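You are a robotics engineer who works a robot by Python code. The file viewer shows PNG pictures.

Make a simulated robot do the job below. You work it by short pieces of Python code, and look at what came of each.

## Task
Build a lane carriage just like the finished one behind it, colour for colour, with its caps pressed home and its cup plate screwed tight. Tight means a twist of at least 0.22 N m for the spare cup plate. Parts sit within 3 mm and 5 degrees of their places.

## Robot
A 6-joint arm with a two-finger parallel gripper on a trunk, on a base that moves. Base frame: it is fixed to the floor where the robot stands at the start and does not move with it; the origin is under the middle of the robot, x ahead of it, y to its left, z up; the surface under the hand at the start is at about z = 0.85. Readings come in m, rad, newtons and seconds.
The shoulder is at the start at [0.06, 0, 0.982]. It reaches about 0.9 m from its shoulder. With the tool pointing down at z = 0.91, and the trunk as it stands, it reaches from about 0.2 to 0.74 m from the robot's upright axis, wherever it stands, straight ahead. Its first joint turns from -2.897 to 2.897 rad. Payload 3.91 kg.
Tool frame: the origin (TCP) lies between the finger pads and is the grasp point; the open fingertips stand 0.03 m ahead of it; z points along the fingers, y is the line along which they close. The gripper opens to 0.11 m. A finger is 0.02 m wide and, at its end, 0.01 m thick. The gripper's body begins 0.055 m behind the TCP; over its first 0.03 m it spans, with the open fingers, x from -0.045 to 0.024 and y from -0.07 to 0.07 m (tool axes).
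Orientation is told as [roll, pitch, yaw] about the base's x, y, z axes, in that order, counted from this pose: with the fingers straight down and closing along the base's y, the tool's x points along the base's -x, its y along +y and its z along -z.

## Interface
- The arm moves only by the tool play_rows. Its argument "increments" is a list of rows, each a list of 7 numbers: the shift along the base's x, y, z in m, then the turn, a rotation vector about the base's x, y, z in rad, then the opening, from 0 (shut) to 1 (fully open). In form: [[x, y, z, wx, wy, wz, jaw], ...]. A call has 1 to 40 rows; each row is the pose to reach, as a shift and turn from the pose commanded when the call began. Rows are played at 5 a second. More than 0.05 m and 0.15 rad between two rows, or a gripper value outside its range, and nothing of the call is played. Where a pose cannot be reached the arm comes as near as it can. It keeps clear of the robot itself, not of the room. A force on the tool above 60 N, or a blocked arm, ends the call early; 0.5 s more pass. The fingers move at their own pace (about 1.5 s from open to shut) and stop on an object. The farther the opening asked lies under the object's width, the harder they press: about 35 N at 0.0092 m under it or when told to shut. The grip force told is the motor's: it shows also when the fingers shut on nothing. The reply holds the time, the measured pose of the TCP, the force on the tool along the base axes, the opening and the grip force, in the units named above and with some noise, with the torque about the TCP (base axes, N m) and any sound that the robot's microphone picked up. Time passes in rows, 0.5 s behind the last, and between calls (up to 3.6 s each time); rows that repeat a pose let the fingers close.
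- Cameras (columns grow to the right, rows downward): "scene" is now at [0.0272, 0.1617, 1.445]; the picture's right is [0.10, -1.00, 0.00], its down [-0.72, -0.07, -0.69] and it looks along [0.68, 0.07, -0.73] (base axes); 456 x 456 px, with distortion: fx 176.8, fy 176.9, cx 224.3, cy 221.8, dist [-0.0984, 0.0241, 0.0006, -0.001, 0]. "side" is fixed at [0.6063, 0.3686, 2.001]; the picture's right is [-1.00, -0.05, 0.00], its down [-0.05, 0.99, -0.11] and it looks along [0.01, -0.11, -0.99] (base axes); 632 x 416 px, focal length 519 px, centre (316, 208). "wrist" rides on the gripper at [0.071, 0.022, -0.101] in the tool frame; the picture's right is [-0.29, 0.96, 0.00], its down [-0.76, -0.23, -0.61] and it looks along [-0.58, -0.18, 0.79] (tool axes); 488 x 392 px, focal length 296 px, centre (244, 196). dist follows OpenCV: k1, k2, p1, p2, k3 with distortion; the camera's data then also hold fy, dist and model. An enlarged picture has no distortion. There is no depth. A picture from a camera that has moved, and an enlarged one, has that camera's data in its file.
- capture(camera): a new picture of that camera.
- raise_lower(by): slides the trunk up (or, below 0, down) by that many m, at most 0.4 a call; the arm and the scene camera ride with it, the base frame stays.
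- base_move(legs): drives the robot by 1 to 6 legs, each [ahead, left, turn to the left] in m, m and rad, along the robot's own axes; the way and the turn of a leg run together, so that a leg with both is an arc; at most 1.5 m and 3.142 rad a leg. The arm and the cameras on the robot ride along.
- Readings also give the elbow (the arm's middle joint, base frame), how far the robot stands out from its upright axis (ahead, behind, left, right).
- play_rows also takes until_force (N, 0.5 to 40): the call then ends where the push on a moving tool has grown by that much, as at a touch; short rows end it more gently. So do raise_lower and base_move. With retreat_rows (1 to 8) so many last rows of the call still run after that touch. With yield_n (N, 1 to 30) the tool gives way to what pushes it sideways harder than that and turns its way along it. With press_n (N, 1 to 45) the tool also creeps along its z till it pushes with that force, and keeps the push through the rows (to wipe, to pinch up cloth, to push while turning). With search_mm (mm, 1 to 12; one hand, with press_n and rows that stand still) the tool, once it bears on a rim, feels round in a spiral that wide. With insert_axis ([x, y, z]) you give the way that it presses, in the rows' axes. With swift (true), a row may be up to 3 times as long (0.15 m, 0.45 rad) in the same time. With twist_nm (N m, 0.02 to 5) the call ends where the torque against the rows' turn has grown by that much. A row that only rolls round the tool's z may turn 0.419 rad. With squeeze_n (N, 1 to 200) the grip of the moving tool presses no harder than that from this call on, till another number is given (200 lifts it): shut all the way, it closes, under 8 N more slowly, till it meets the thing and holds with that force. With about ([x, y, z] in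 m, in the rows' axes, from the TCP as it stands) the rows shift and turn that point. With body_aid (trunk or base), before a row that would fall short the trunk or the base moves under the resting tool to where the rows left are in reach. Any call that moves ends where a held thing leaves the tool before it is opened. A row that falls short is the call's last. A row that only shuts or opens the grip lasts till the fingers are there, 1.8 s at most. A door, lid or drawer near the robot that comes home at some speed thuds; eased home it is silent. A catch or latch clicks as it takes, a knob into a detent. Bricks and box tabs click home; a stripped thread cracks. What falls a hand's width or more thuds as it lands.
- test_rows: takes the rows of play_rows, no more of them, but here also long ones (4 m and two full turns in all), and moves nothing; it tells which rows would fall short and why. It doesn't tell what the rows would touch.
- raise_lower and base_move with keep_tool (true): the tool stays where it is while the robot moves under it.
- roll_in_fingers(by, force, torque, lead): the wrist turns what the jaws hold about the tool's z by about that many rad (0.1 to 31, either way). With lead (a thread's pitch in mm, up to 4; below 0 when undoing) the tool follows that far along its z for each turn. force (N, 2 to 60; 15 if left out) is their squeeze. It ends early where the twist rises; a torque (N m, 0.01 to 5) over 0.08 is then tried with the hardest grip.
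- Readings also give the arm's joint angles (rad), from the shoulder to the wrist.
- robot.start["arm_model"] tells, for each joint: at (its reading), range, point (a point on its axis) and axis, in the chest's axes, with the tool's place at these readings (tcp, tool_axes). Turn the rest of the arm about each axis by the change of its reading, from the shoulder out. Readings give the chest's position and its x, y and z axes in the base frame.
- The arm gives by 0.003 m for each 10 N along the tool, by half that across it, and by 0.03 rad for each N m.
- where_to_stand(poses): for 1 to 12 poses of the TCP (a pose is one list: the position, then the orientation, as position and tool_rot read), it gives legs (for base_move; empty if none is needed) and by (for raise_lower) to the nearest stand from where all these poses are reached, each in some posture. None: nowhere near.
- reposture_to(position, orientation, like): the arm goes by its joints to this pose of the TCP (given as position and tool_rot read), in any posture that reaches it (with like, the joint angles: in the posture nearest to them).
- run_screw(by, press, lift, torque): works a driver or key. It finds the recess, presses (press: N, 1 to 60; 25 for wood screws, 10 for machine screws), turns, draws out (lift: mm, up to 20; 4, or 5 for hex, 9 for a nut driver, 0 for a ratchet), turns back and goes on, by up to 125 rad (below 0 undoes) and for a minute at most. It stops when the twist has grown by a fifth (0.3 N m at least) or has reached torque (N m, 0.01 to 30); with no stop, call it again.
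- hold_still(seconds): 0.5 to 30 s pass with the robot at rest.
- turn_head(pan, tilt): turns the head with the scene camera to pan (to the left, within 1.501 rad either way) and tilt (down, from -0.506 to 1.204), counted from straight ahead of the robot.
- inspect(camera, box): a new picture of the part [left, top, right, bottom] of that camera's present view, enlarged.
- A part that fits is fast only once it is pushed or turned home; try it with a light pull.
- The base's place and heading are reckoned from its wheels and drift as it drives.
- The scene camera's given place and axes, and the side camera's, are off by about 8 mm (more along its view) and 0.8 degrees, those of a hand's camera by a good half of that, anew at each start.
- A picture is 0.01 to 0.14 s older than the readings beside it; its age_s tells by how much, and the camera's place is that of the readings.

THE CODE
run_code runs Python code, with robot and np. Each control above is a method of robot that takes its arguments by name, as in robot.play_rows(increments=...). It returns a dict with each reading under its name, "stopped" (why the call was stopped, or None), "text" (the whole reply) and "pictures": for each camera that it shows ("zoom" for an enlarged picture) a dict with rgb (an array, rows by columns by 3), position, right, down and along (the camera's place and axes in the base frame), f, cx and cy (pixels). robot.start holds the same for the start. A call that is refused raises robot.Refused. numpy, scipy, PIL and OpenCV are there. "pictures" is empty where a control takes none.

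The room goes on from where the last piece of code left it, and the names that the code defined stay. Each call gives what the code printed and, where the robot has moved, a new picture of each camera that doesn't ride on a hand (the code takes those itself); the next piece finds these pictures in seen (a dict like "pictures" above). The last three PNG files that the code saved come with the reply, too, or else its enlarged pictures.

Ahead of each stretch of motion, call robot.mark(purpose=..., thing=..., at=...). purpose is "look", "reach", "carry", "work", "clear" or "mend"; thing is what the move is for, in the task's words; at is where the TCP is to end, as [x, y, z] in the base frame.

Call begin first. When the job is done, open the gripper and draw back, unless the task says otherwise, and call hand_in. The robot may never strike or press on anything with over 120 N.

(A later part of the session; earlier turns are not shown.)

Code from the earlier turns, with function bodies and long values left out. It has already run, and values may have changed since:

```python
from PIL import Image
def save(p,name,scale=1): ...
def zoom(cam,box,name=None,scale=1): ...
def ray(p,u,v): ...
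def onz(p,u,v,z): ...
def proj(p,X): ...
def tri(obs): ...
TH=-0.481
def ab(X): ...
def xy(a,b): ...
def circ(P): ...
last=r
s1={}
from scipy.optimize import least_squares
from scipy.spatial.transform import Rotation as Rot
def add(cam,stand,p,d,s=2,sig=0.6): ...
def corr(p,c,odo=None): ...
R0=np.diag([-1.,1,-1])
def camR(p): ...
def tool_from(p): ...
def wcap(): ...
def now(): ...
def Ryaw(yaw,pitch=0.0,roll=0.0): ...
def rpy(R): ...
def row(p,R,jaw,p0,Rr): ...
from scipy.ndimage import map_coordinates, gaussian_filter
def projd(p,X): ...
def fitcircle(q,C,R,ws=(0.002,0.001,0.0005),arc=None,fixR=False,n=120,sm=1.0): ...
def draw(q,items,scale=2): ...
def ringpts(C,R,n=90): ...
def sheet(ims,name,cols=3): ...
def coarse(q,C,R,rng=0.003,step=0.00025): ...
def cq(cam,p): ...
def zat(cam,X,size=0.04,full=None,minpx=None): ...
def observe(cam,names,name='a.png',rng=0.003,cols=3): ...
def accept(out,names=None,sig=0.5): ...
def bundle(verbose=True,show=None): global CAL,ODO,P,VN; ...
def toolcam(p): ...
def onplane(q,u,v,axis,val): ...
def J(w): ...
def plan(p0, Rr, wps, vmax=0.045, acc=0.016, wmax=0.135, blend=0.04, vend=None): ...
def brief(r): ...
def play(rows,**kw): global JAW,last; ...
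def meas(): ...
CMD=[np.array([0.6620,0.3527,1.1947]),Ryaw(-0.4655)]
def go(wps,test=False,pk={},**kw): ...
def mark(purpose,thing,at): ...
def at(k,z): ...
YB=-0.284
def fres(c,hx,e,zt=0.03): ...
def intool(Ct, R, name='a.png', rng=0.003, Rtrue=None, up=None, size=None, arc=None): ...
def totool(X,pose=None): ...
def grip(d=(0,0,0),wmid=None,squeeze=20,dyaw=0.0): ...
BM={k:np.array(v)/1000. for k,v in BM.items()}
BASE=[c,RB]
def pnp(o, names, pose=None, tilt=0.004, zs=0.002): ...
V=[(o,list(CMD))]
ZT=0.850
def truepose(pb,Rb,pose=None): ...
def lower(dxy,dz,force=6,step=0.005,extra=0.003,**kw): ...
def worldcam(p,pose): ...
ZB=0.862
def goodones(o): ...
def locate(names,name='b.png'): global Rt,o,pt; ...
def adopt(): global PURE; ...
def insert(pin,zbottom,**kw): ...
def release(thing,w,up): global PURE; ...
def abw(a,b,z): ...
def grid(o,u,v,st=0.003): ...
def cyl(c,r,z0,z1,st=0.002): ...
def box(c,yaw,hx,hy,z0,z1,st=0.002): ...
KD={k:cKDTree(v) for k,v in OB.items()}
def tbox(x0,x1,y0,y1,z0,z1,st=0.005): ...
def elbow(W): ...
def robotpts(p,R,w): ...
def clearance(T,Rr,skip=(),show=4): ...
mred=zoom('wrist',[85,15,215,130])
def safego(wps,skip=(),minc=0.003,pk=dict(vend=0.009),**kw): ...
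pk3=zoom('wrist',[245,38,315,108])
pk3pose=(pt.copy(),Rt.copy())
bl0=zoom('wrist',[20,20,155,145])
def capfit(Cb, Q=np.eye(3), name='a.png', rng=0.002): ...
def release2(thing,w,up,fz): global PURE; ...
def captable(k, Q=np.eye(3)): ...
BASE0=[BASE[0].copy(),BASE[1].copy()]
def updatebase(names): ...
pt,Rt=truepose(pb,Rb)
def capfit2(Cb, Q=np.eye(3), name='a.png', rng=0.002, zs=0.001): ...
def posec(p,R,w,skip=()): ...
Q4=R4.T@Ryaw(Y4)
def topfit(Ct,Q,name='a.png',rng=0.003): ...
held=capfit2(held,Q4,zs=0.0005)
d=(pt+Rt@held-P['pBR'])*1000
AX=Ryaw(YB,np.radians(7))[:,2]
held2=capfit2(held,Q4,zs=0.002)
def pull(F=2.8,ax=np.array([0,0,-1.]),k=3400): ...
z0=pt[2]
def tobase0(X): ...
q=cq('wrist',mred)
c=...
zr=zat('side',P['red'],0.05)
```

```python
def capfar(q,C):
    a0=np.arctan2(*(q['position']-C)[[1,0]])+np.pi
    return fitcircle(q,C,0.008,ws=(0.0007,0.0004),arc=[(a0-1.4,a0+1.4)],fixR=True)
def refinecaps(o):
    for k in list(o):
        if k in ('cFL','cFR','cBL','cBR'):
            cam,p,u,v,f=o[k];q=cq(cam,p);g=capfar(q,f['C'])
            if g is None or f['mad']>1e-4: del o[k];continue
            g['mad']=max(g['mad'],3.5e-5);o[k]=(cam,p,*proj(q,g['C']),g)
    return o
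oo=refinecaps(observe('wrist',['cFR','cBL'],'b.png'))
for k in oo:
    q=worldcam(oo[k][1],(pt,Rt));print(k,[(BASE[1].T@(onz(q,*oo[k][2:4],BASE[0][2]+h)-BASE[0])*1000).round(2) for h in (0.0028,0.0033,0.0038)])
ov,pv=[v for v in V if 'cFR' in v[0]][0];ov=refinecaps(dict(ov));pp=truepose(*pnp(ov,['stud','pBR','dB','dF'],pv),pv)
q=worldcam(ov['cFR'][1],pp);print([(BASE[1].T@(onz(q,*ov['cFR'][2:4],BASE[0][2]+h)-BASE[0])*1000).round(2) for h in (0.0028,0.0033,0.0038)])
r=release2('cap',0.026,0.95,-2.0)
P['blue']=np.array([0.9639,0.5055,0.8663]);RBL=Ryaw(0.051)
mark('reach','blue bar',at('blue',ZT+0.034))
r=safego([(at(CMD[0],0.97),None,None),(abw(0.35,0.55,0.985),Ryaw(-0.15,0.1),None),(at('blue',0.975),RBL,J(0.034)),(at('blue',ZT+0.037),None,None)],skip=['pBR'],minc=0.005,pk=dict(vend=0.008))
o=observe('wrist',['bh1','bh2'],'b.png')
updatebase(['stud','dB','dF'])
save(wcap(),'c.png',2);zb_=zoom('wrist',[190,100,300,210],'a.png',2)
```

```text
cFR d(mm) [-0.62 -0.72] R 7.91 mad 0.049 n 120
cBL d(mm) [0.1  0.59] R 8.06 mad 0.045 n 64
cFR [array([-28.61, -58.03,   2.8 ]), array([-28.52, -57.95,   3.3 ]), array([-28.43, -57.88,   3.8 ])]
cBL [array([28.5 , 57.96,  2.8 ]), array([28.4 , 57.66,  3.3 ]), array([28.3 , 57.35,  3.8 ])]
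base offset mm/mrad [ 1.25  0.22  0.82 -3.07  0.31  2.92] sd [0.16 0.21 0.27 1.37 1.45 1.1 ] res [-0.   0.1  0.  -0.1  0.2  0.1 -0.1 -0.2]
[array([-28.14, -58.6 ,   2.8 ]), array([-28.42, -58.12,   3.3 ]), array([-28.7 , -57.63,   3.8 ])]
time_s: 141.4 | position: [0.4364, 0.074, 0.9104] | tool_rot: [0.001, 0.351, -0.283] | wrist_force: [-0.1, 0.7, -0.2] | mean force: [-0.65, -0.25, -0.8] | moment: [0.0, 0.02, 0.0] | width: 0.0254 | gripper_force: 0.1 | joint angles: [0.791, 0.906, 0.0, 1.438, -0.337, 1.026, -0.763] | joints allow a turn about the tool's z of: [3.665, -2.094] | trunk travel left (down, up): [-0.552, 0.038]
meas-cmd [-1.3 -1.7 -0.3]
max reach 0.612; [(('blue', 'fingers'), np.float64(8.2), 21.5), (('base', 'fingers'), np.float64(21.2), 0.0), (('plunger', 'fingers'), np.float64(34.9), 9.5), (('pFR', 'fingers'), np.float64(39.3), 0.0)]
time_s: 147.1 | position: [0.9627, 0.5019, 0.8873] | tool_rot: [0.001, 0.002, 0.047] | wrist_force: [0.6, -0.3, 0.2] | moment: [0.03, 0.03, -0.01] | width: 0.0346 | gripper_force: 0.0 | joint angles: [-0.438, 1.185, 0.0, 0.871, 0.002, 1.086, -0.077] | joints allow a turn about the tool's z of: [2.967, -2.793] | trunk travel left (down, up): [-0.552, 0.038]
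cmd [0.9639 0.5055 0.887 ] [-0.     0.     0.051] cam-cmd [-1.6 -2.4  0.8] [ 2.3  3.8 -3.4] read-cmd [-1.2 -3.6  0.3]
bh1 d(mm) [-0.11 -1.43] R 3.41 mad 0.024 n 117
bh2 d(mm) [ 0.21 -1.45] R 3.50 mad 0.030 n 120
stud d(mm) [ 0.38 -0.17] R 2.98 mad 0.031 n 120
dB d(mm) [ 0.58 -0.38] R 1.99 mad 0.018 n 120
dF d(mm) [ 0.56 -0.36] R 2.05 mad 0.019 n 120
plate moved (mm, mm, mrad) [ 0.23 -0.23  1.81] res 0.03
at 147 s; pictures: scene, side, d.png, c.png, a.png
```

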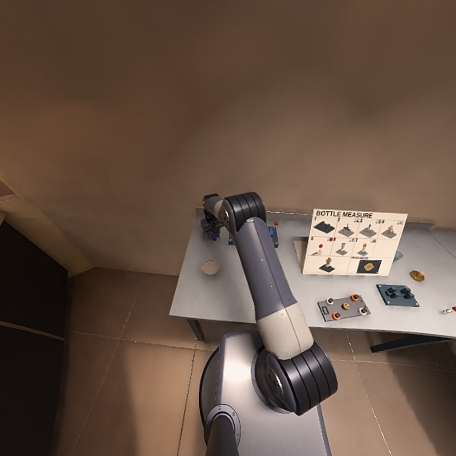

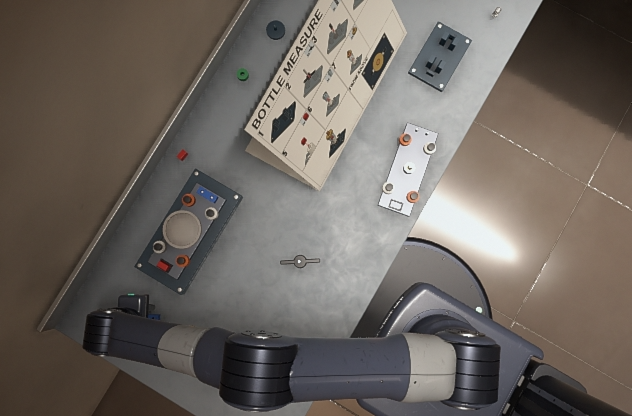

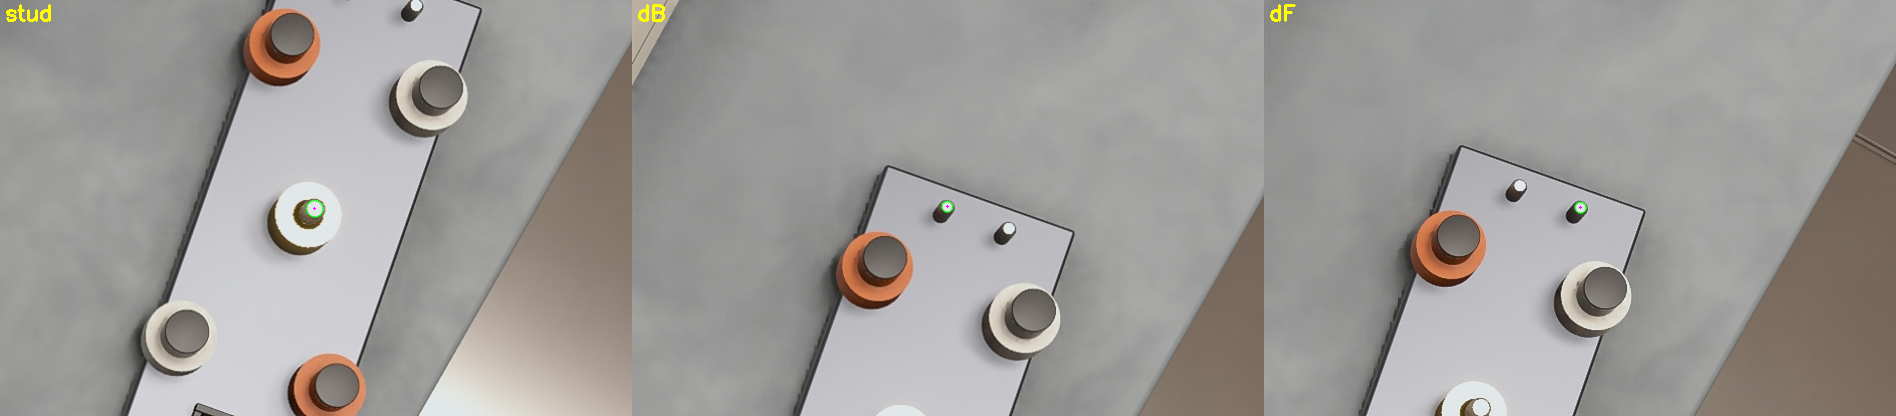

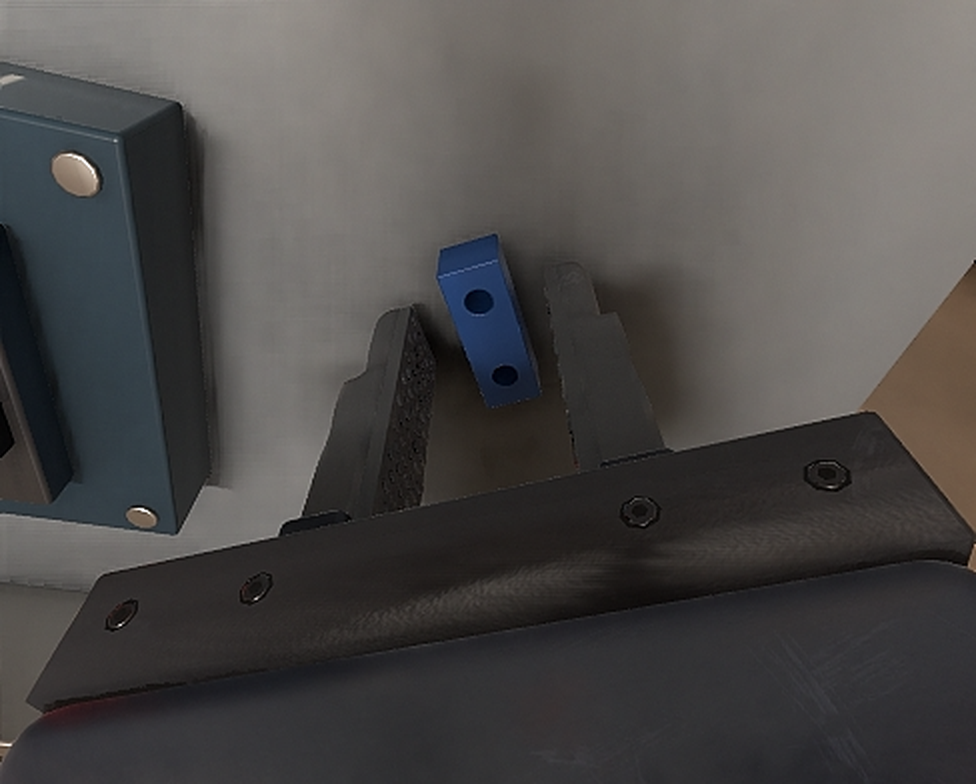

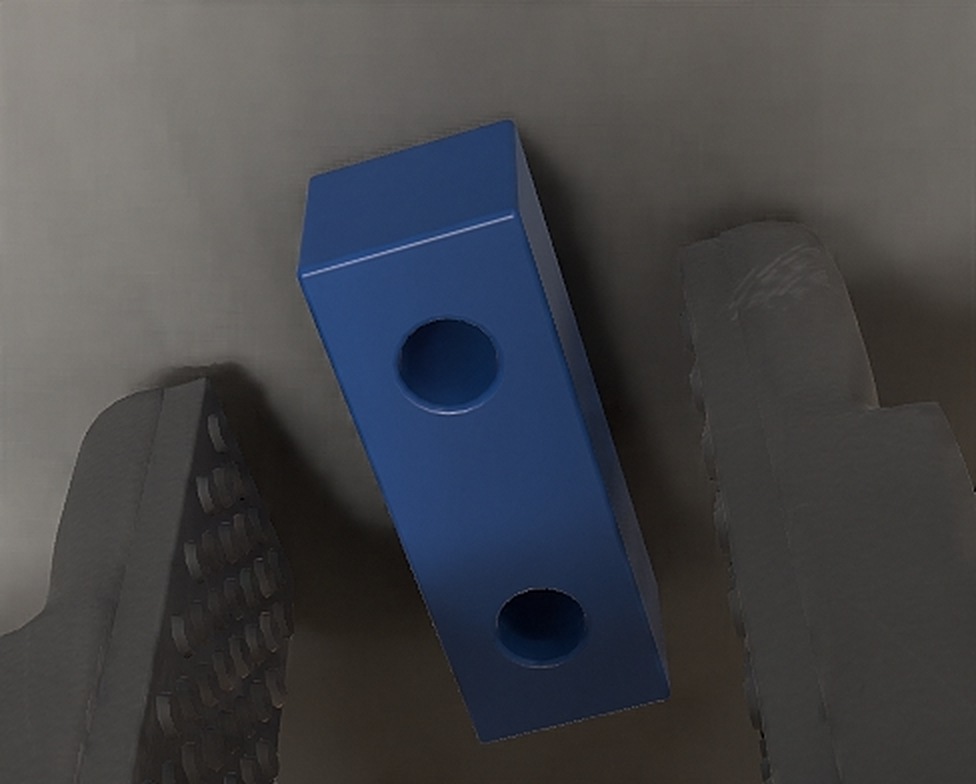

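```python
for k in ['FR','FL','BL','BR']: BM['c'+k]=BM['p'+k]+[0,0,0.00335]
BM['bar']=np.array([0,-.088,-.011]);BM['pocket']=np.array([0,.087,-.019])
for k in BM: P[k]=BASE[0]+BASE[1]@BM[k]
def locate(names,name='b.png'):
    global pt,Rt,o
    o=refinecaps(observe('wrist',names,name));good=goodones(o);print('good',good)
    pb,Rb=pnp(o,good);pt,Rt=truepose(pb,Rb);V.append((o,list(CMD)));return pt,Rt
def hidden(O,X,w):
    d=X-O;out=np.zeros(len(X),bool)
    for s_ in (1,-1):
        lo=np.array([-.0108,min(s_*(w/2-.0002),s_*(w/2+.018)),-.06]);hi=np.array([.0108,max(s_*(w/2-.0002),s_*(w/2+.018)),.0308])
        t1=(lo-O)/d;t2=(hi-O)/d;tn=np.minimum(t1,t2).max(1);tf=np.maximum(t1,t2).min(1);out|=(tn<tf)&(tn<1.0)
    return out
def boxfit(Cb,Q,hx,hy,H,rf,ch,name='a.png',half=55,zs=0.001,ws=(0.003,0.0012,0.0005),angs=(0.01,0.01,0.05)):
    full=wcap();q=toolcam(full);u,v=proj(q,np.array(Cb)-Q[:,2]*H/2)
    q=toolcam(zoom('wrist',[int(u-half),int(v-half),int(u+half),int(v+half)]));O=q['position']
    im=q['rgb'].astype(float);img=gaussian_filter(im[...,ch]-im[...,2-ch],1.0)
    h=np.array([hx,hy,H/2])-rf;x=np.zeros(6);Cb=np.array(Cb,float)
    def pose(x): R=Q@Rot.from_rotvec(x[3:]).as_matrix();return Cb+Q@x[:3]-R[:,2]*H/2,R
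    c,R=pose(x);ol=R.T@(O-c);edges=[]
    for ax in range(3):
        i,j=[a for a in range(3) if a!=ax]
        for si in (1,-1):
            for sj in (1,-1):
                if (si*ol[i]>h[i])!=(sj*ol[j]>h[j]):
                    a=np.zeros(3);a[i]=si*h[i];a[j]=sj*h[j];b=a.copy();a[ax]=-h[ax];b[ax]=h[ax];edges.append((a,b))
    def plane(c,R,a,b):
        A=c+R@a;B=c+R@b;n=np.cross(A-O,B-O);n/=np.linalg.norm(n);return A,B,n*np.sign(n@(A-c))
    for w in ws:
        c,R=pose(x);data=[]
        for a,b in edges:
            A,B,n=plane(c,R,a,b);X=A+(B-A)*np.linspace(0.08,0.92,25)[:,None];X=X[~hidden(O,X+n*(rf+0.0003),last['width'])]
            if not len(X): continue
            t=np.linspace(-w,w,81)+rf;XX=X[:,None]+n*t[None,:,None];uv=proj(q,XX)
            g=-np.gradient(map_coordinates(img,[uv[...,1]-0.5,uv[...,0]-0.5],order=3,prefilter=False),axis=1);i=g.argmax(1);ok=(i>0)&(i<80)
            data.append((a,b,XX[np.arange(len(X)),i][ok]))
        def res(x):
            c,R=pose(x);return np.concatenate([((E-O)@plane(c,R,a,b)[2]-rf)/(w/6) for a,b,E in data]+[x[3:]/angs*2,x[2:3]/zs*2])
        s=least_squares(res,x,loss='soft_l1',x_scale=1e-3);x=s.x
    c,R=pose(x);q2=dict(q);q2['rgb']=np.uint8(255*(q['rgb']/255)**0.7)
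    Image.fromarray(draw(q2,[(np.array(plane(c,R,a,b)[:2])+plane(c,R,a,b)[2]*rf,(0,255,0),False) for a,b in edges]+[(E,(255,255,0),None) for a,b,E in data if len(E)],2)).save(name)
    print('box bottom (tool)',((c+R[:,2]*H/2)*1000).round(2),'turn mrad',(x[3:]*1000).round(1),'mad %.3f'%(np.median(abs(s.fun))*w/6*1000))
    return c+R[:,2]*H/2,R
p,R=meas()
Cb,Qb=boxfit(totool(at('blue',0.8502),(p,CMD[1]))*[1,0.5,1],np.eye(3),.022,.008,.016,.0005,2)
```

```text
box bottom (tool) [-2.46 -0.8  37.74] turn mrad [121.2  -0.4   3.3] mad 0.094
at 147 s; pictures: a.png
```

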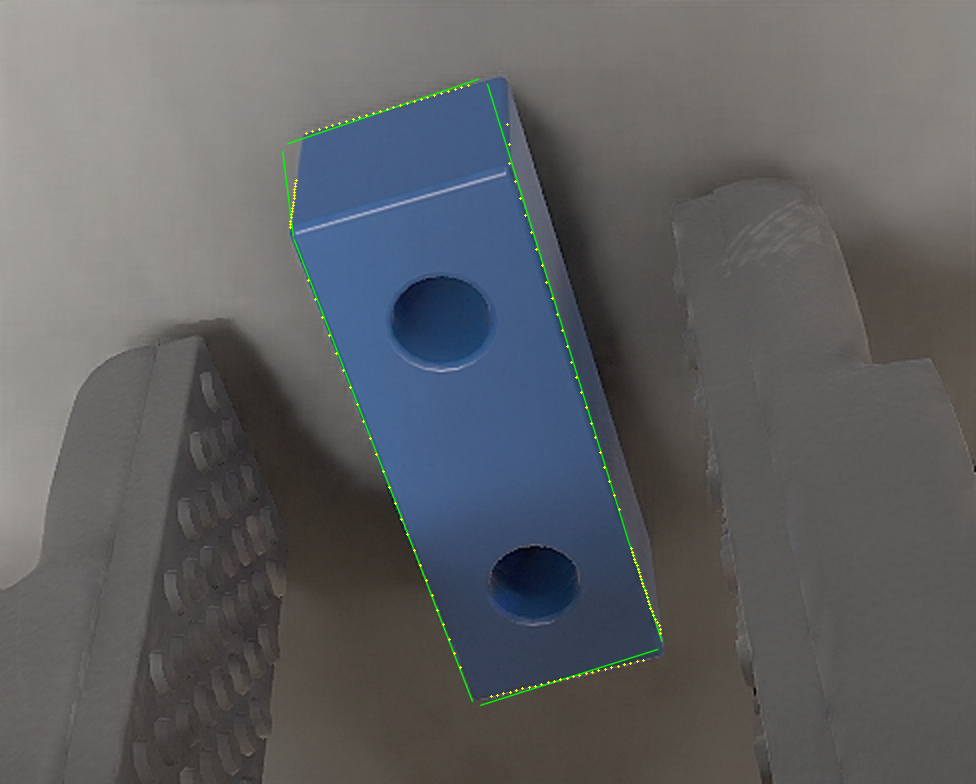

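```python
def boxfit(Cb,Q,hx,hy,H,rf,ch,name='a.png',half=55,zs=0.001,ws=(0.003,0.0012,0.0005),angs=(0.002,0.002,0.05)):
    full=wcap();q=toolcam(full);u,v=proj(q,np.array(Cb)-Q[:,2]*H/2)
    q=toolcam(zoom('wrist',[int(u-half),int(v-half),int(u+half),int(v+half)]));O=q['position']
    im=q['rgb'].astype(float);img=gaussian_filter(im[...,ch]-im[...,2-ch],1.0)
    h=np.array([hx,hy,H/2])-rf;x=np.zeros(6);Cb=np.array(Cb,float)
    def pose(x): R=Q@Rot.from_rotvec(x[3:]).as_matrix();return Cb+Q@x[:3]-R[:,2]*H/2,R
    edges=[(h*a,h*b,k*rf) for a,b,k in [((1,-1,1),(1,1,1),1),((1,-1,-1),(1,-1,1),1),((1,-1,-1),(-1,-1,-1),1),((-1,-1,-1),(-1,1,-1),1),((1,1,-1),(-1,1,-1),0.8)]]
    def plane(c,R,a,b):
        A=c+R@a;B=c+R@b;n=np.cross(A-O,B-O);n/=np.linalg.norm(n);return A,B,n*np.sign(n@(A-c))
    for w in ws:
        c,R=pose(x);data=[]
        for a,b,k in edges:
            A,B,n=plane(c,R,a,b);X=A+(B-A)*np.linspace(0.08,0.92,25)[:,None];X=X[~hidden(O,X+n*(k+0.0003)+(O-X)*0.03,last['width'])]
            if not len(X): continue
            t=np.linspace(-w,w,81)+k;XX=X[:,None]+n*t[None,:,None];uv=proj(q,XX)
            g=-np.gradient(map_coordinates(img,[uv[...,1]-0.5,uv[...,0]-0.5],order=3,prefilter=False),axis=1);i=g.argmax(1);ok=(i>0)&(i<80)
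            data.append((a,b,k,XX[np.arange(len(X)),i][ok]))
        def e(x):
            c,R=pose(x);return np.concatenate([(E-O)@plane(c,R,a,b)[2]-k for a,b,k,E in data])
        def res(x):
            z=e(x)/(w/6);z=np.sign(z)*np.sqrt(np.log1p(z*z))/2.5
            return np.r_[z,x[3:]/angs,x[2]/zs]
        s=least_squares(res,x,x_scale=1e-3);x=s.x
    c,R=pose(x);q2=dict(q);q2['rgb']=np.uint8(255*(q['rgb']/255)**0.7)
    Image.fromarray(draw(q2,[(np.array(plane(c,R,a,b)[:2])+plane(c,R,a,b)[2]*k,(0,255,0),False) for a,b,k in edges]+[(E,(255,255,0),None) for a,b,k,E in data if len(E)],2)).save(name)
    print('box bottom (tool)',((c+R[:,2]*H/2)*1000).round(2),'turn mrad',(x[3:]*1000).round(1),'mad %.3f'%(np.median(abs(e(x)))*1000))
    return c+R[:,2]*H/2,R
Cb,Qb=boxfit([-0.0015,0.001,p[2]-0.8502],np.eye(3),.022,.008,.016,.0005,2)
hh=[onplane(toolcam(o[k][1]),*o[k][2:4],2,Cb[2]-0.0158) for k in ('bh1','bh2')];print('holes',np.round(np.array(hh)*1000,2))
assert np.linalg.norm(np.mean(hh,0)[:2]-Cb[:2])<0.0007
r=grip(CMD[1]@(Cb-[0,0,0.034]),0.026,squeeze=20);del KD['blue']
assert 0.012<r['width']<0.018
held,Qb=boxfit([0,0,0.034],np.eye(3),.022,.008,.016,.0005,2)
yb=Rot.from_matrix(BASE[1]).as_rotvec()[2];RY=Ryaw(yb+0.002);BOFF=np.array([0.0025,0.001,0])
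mark('carry','blue bar',at('bar',ZB)-RY@held)
tg=P['bar']+[0,0,0.007]-RY@held+BOFF
r=safego([(at(CMD[0],0.97),None,None),(abw(0.35,0.55,0.985),None,None),(at(tg,0.965),RY,None),(tg,None,None)],pk=dict(vend=0.008,blend=0.035))
held,Qb=boxfit(held,np.eye(3),.022,.008,.016,.0005,2,zs=0.0005,ws=(0.001,0.0005))
locate(['stud','cFR','cBR','cFL','cBL']);save(wcap(),'c.png',2)
print('part-pin',(pt+Rt@held-P['bar'])*1000,'turn',Rot.from_matrix(Rt@Qb@R0.T@BASE[1].T).as_rotvec()*1000)
```

```text
box bottom (tool) [-2.32  0.99 37.58] turn mrad [ 0.2  0.2 -3.4] mad 0.011
holes [[-14.24   0.99  21.78]
 [  9.78   0.93  21.78]]
time_s: 148.5 | position: [0.9663, 0.5035, 0.8856] | tool_rot: [-0.004, 0.004, 0.051] | wrist_force: [0.3, -0.6, 1.0] | moment: [0.02, 0.01, -0.01] | width: 0.015 | gripper_force: 20.4 | joint angles: [-0.442, 1.199, 0.0, 0.852, -0.003, 1.091, -0.072] | joints allow a turn about the tool's z of: [2.967, -2.793] | trunk travel left (down, up): [-0.552, 0.038]
box bottom (tool) [ 0.47  0.04 34.35] turn mrad [0.2 0.1 0.3] mad 0.011
max reach 0.614; [(('pBR', 'fingers'), np.float64(9.9), 22.0), (('base', 'fingers'), np.float64(12.0), 23.0), (('pFR', 'fingers'), np.float64(14.5), 23.0), (('plunger', 'fingers'), np.float64(33.5), 9.75)]
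time_s: 154.5 | position: [0.3967, 0.0561, 0.9177] | tool_rot: [0.002, 0.001, -0.281] | wrist_force: [-0.4, 0.0, -0.2] | moment: [-0.02, 0.05, -0.01] | width: 0.0149 | gripper_force: 20.5 | joint angles: [1.011, 0.827, 0.0, 1.527, 0.0, 0.789, -1.194] | joints allow a turn about the tool's z of: [4.189, -1.745] | trunk travel left (down, up): [-0.552, 0.038]
cmd [0.3959 0.0579 0.9164] [ 0.      0.     -0.2842] cam-cmd [-0.9 -0.9  0.4] [ 1.7 -0.2  1.8] read-cmd [ 0.8 -1.8  1.3]
box bottom (tool) [4.100e-01 1.000e-02 3.441e+01] turn mrad [ 0.1  0.1 -0.4] mad 0.011
stud d(mm) [-0.22 -0.21] R 2.99 mad 0.014 n 115
cFR d(mm) [ 0.04 -0.25] R 7.85 mad 0.049 n 120
cBR d(mm) [ 0.08 -0.15] R 7.86 mad 0.029 n 117
cFL not in view
cBL not in view
good ['stud', 'cFR', 'cBR']
base offset mm/mrad [ 0.95  0.65 -0.6  -1.71 -1.55 -0.35] sd [0.09 0.04 0.13 2.47 3.54 1.34] res [ 0.1 -0.   0.   0.3 -0.3 -0.2]
part-pin [1.62435827 0.30850085 7.43897642] turn [1.63853131 1.6917876  2.71727277]
at 154 s; pictures: scene, side, a.png, b.png, c.png
```

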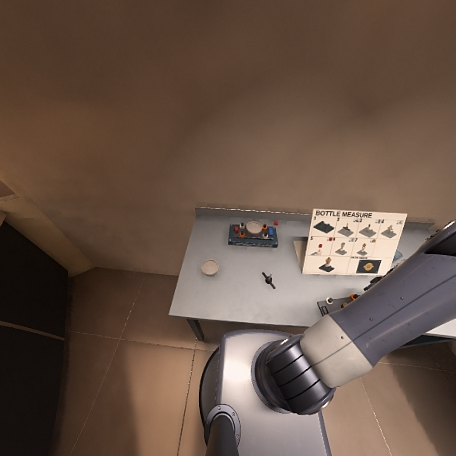

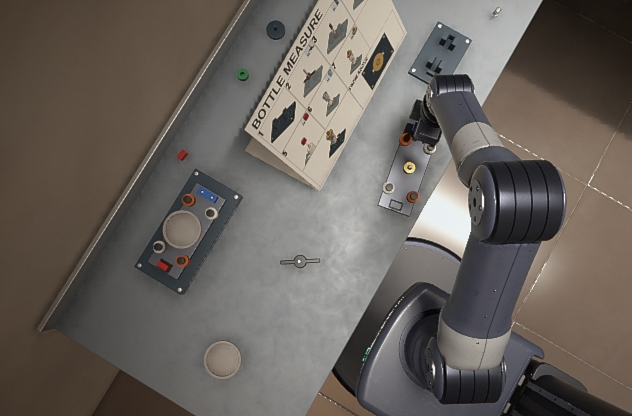

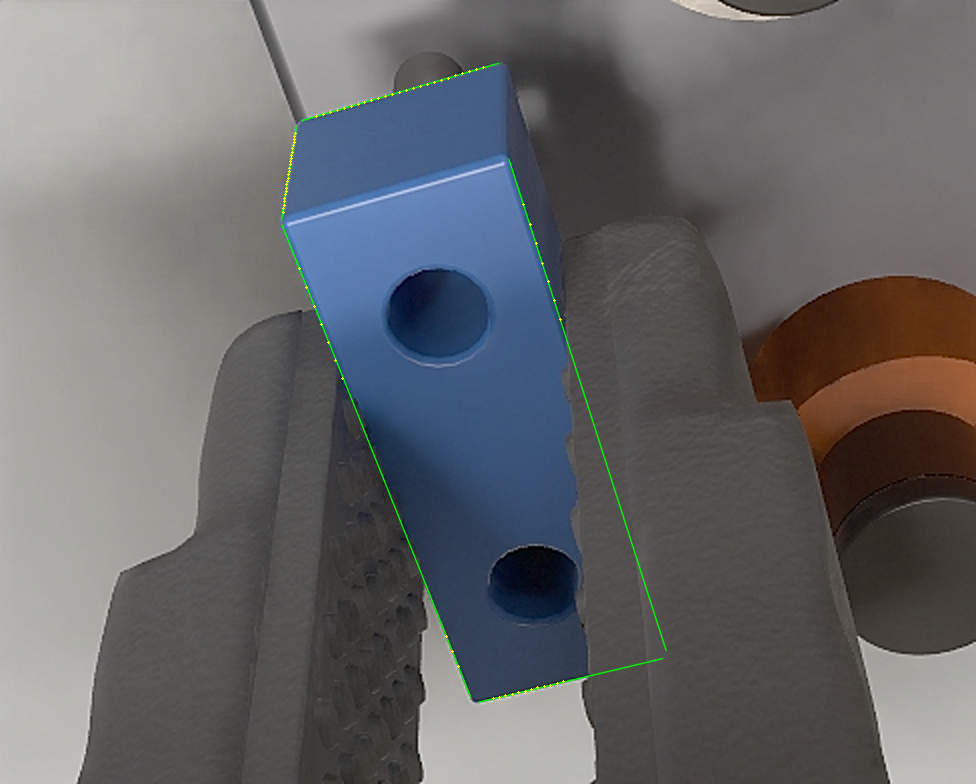

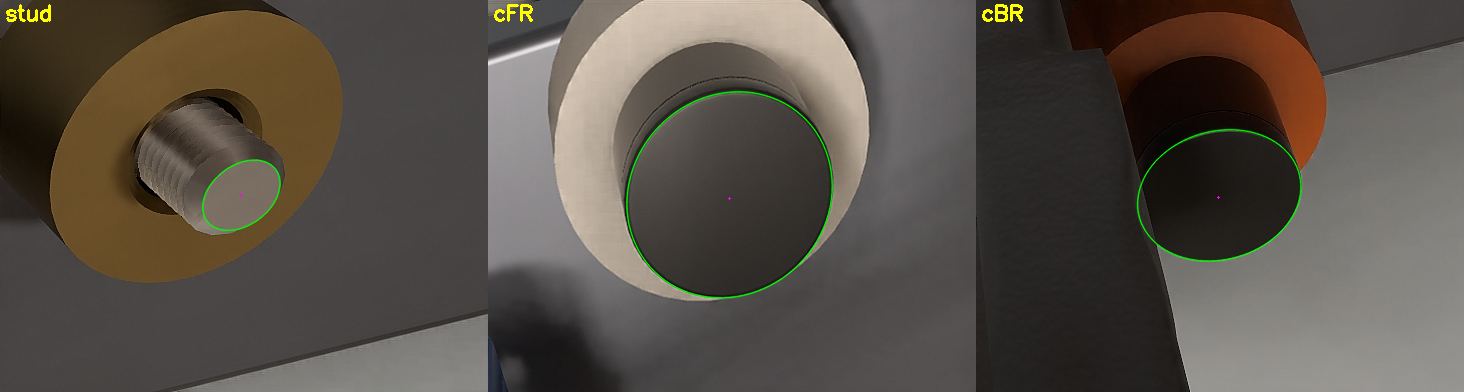

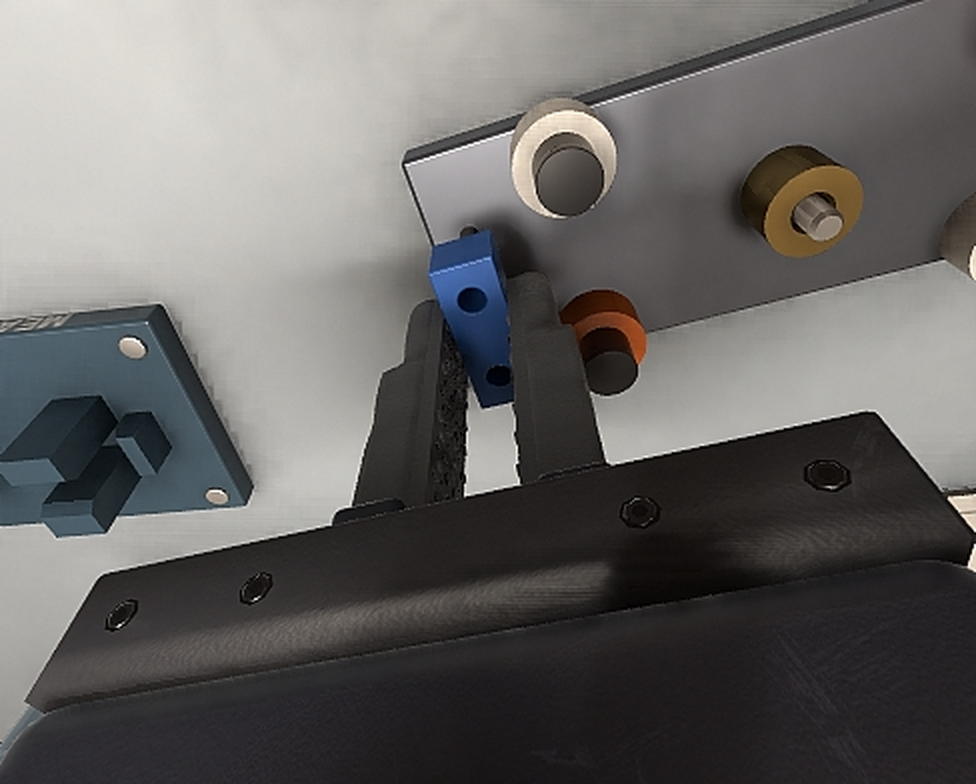

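```python
r=insert('bar',ZB,force=7,step=0.004,extra=0.005)
held,Qb=boxfit(held,np.eye(3),.022,.008,.016,.0005,2,zs=0.0005,ws=(0.001,0.0005))
locate(['stud','cFR','cBR']);save(wcap(),'c.png',2)
print('bar bottom - plate top',(pt+Rt@held-at('bar',ZB))*1000,'turn',Rot.from_matrix(Rt@Qb@R0.T@BASE[1].T).as_rotvec()*1000)
q=cq('side',zr);c=np.array([onz(q,246+u/6,138+v/6,0.8702) for u,v in [(253,512),(480,240),(622,355),(398,628)]]);print(np.linalg.norm(c-np.roll(c,1,0),axis=1)*1000)
P['red']=c.mean(0);d=c[0]+c[3]-c[1]-c[2];YR=np.arctan2(d[1],d[0])-np.pi/2;print(P['red'],ab(P['red']),YR,np.degrees(YR-TH))
for pit in (0,8,12,15,18):
    R=Ryaw(YR,-np.radians(pit));tip=at('red',0.8502+0.0075+0.0095*np.sin(np.radians(pit)));print(pit,posec(tip-R[:,2]*0.03,R,0.038,['red']))
```

```text
time_s: 156.9 | position: [0.3948, 0.0544, 0.8966] | tool_rot: [0.002, 0.0, -0.281] | wrist_force: [-0.5, -0.7, 2.5] | moment: [-0.03, -0.01, -0.01] | width: 0.0149 | gripper_force: 20.4 | joint angles: [1.014, 0.873, 0.0, 1.524, 0.002, 0.745, -1.199] | joints allow a turn about the tool's z of: [4.189, -1.745] | trunk travel left (down, up): [-0.552, 0.038] | stopped in row 9: the force on the tool changed by as much as was asked; the commanded pose now lies on the row's line, as far along as the tool got
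stopped: stopped in row 9: the force on the tool changed by as much as was asked; the commanded pose now lies on the row's line, as far along as the tool got | went down 20.5 of 20.5 mm xy dev [ 1.5 -1.5  0. ]
box bottom (tool) [ 3.800e-01 -1.000e-02  3.443e+01] turn mrad [0.1 0.1 0.2] mad 0.010
stud d(mm) [1.13 0.32] R 3.00 mad 0.020 n 118
cFR d(mm) [1.26 0.06] R 7.87 mad 0.047 n 120
cBR d(mm) [1.39 0.17] R 7.90 mad 0.017 n 115
good ['stud', 'cFR', 'cBR']
base offset mm/mrad [-0.35  0.64  0.17 -1.73 -0.74 -0.59] sd [0.1  0.04 0.12 2.26 3.13 1.36] res [ 0.1  0.  -0.1  0.1 -0.1 -0.2]
bar bottom - plate top [ 0.40142834 -0.64216445 -0.33582082] turn [1.6462711  0.8524256  2.40579086]
[11.79300413 22.0023302  11.62452111 21.92053744]
[0.92419553 0.14324828 0.8702    ] [0.753 0.555 0.87 ] -0.6009921066477056 -6.875041285797203
0 ((np.float64(-0.007052564772531272), ('wall', 'wrist')), np.float64(0.6838077106062643))
8 ((np.float64(0.006327694260272535), ('wall', 'body')), np.float64(0.6511492895321926))
12 ((np.float64(0.012596722646318071), ('wall', 'body')), np.float64(0.6350771526579717))
15 ((np.float64(0.0172773552990706), ('wall', 'body')), np.float64(0.6232106504918051))
18 ((np.float64(0.022216765146638017), ('wall', 'body')), np.float64(0.611551069505097))
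at 157 s; pictures: scene, side, a.png, b.png, c.png
```

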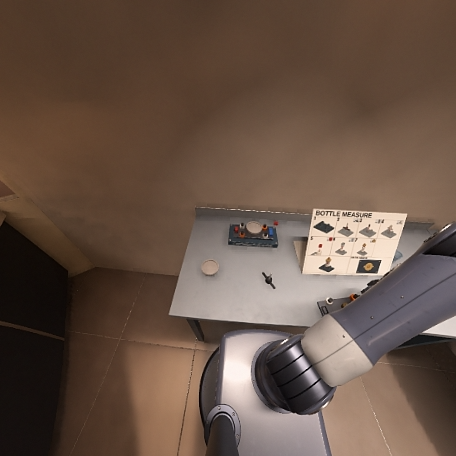

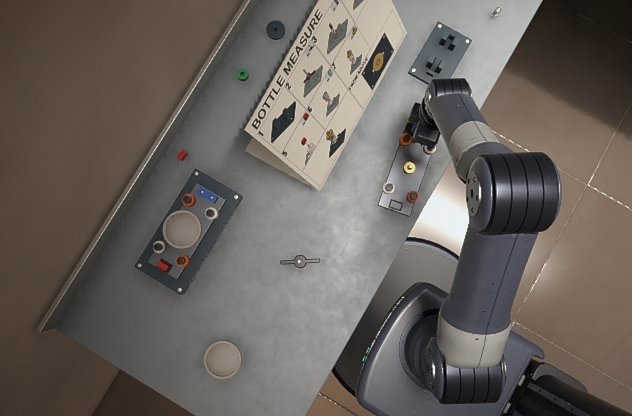

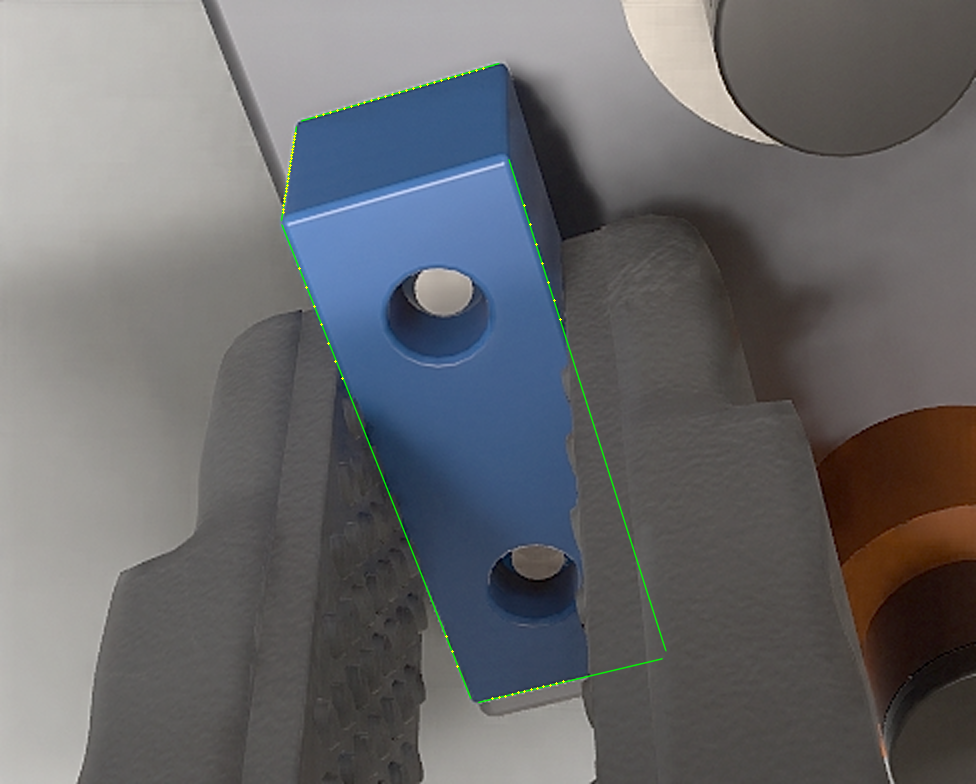

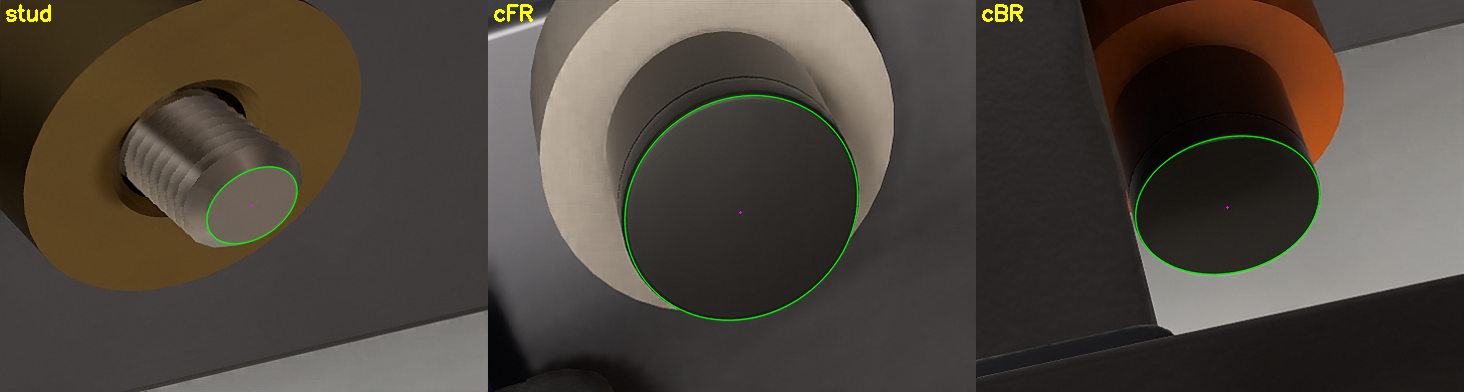

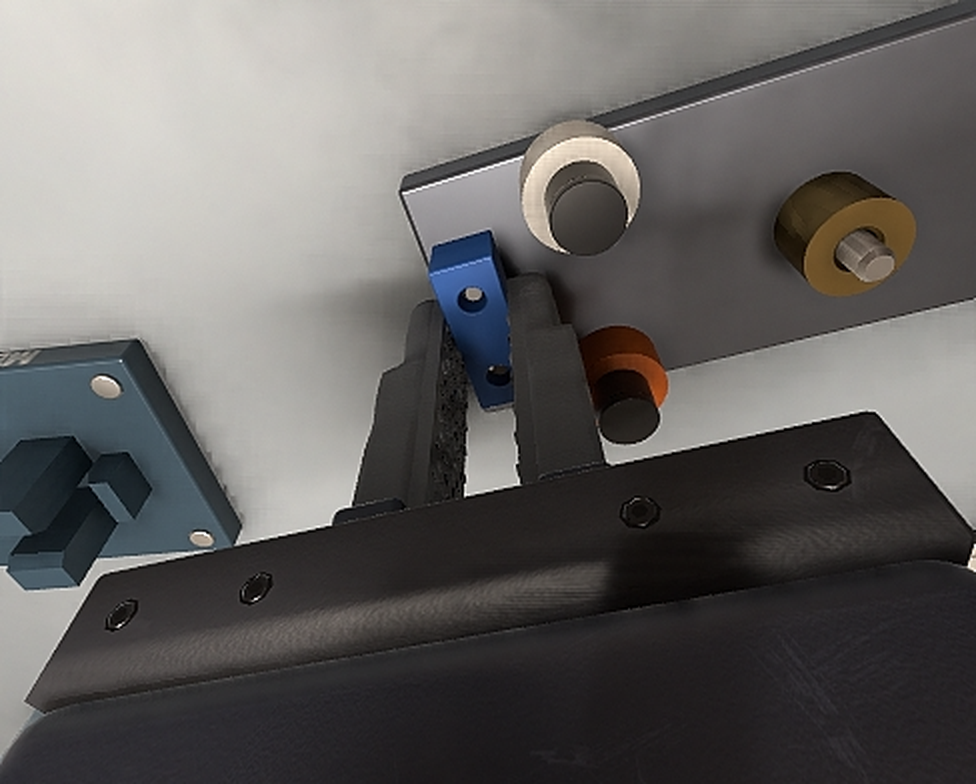

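```python
PR=-np.radians(12);RR=Ryaw(YR,PR);QR=RR.T@Ryaw(YR)
xr=np.array([np.cos(YR),np.sin(YR),0])
tipR=at('red',0.8502+0.0075+0.0095*np.sin(-PR))+xr*0.0005;gR=tipR-RR[:,2]*0.03;wantR=RR.T@(at('red',0.8502)-gR);print(wantR*1000)
r=release('blue bar',0.024,0.95)
mark('reach','red block',gR)
r=safego([(at(CMD[0],0.97),None,None),(abw(0.36,0.62,0.99),Ryaw(-0.42,PR/2),None),(abw(0.715,0.575,0.985),RR,J(0.04)),(gR-RR[:,2]*0.04,None,None),(gR+[0,0,0.002],None,None)],minc=0.004,pk=dict(vend=0.008))
p,R=meas()
Cb,Qb=boxfit(totool(at('red',0.8502),(p,CMD[1])),QR,.006,.011,.020,.0008,0,half=40)
save(wcap(),'c.png',2)
z=zoom('side',[365,115,450,222],'b.png',1.5)
```

```text
[2.45907056e+00 2.16719491e-15 3.91641502e+01]
local offset [-0.54261238 -1.25953775 -0.        ]
time_s: 157.4 | position: [0.3937, 0.0554, 0.8958] | tool_rot: [0.002, 0.0, -0.281] | wrist_force: [-0.2, 0.2, -0.6] | mean force: [0.01, -0.11, 0.24] | moment: [0.0, 0.02, -0.02] | width: 0.024 | gripper_force: 0.1 | joint angles: [1.016, 0.873, 0.0, 1.527, 0.002, 0.744, -1.201] | joints allow a turn about the tool's z of: [4.189, -1.745] | trunk travel left (down, up): [-0.552, 0.038]
max reach 0.636; [(('pBR', 'fingers'), np.float64(4.8), 0.0), (('red', 'fingers'), np.float64(7.3), 21.75), (('pFR', 'fingers'), np.float64(7.5), 0.0), (('base', 'fingers'), np.float64(8.4), 0.0)]
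time_s: 162.9 | position: [0.9197, 0.144, 0.8913] | tool_rot: [0.0, -0.212, -0.599] | wrist_force: [-0.6, -1.4, -0.3] | moment: [-0.02, -0.01, -0.01] | width: 0.0408 | gripper_force: 0.0 | joint angles: [0.115, 1.264, 0.0, 0.707, -0.005, 0.958, 0.019] | joints allow a turn about the tool's z of: [2.967, -2.967] | trunk travel left (down, up): [-0.552, 0.038]
cmd [0.9195 0.1465 0.891 ] [ 0.     -0.2094 -0.601 ] cam-cmd [ 1.  -0.1 -0. ] [-2.5 -1.1  2.7] read-cmd [ 0.2 -2.5  0.3]
box bottom (tool) [ 3.240e+00 -2.000e-02  4.194e+01] turn mrad [ 0.4 -0.5 12.3] mad 0.039
at 163 s; pictures: scene, side, a.png, c.png, b.png
```

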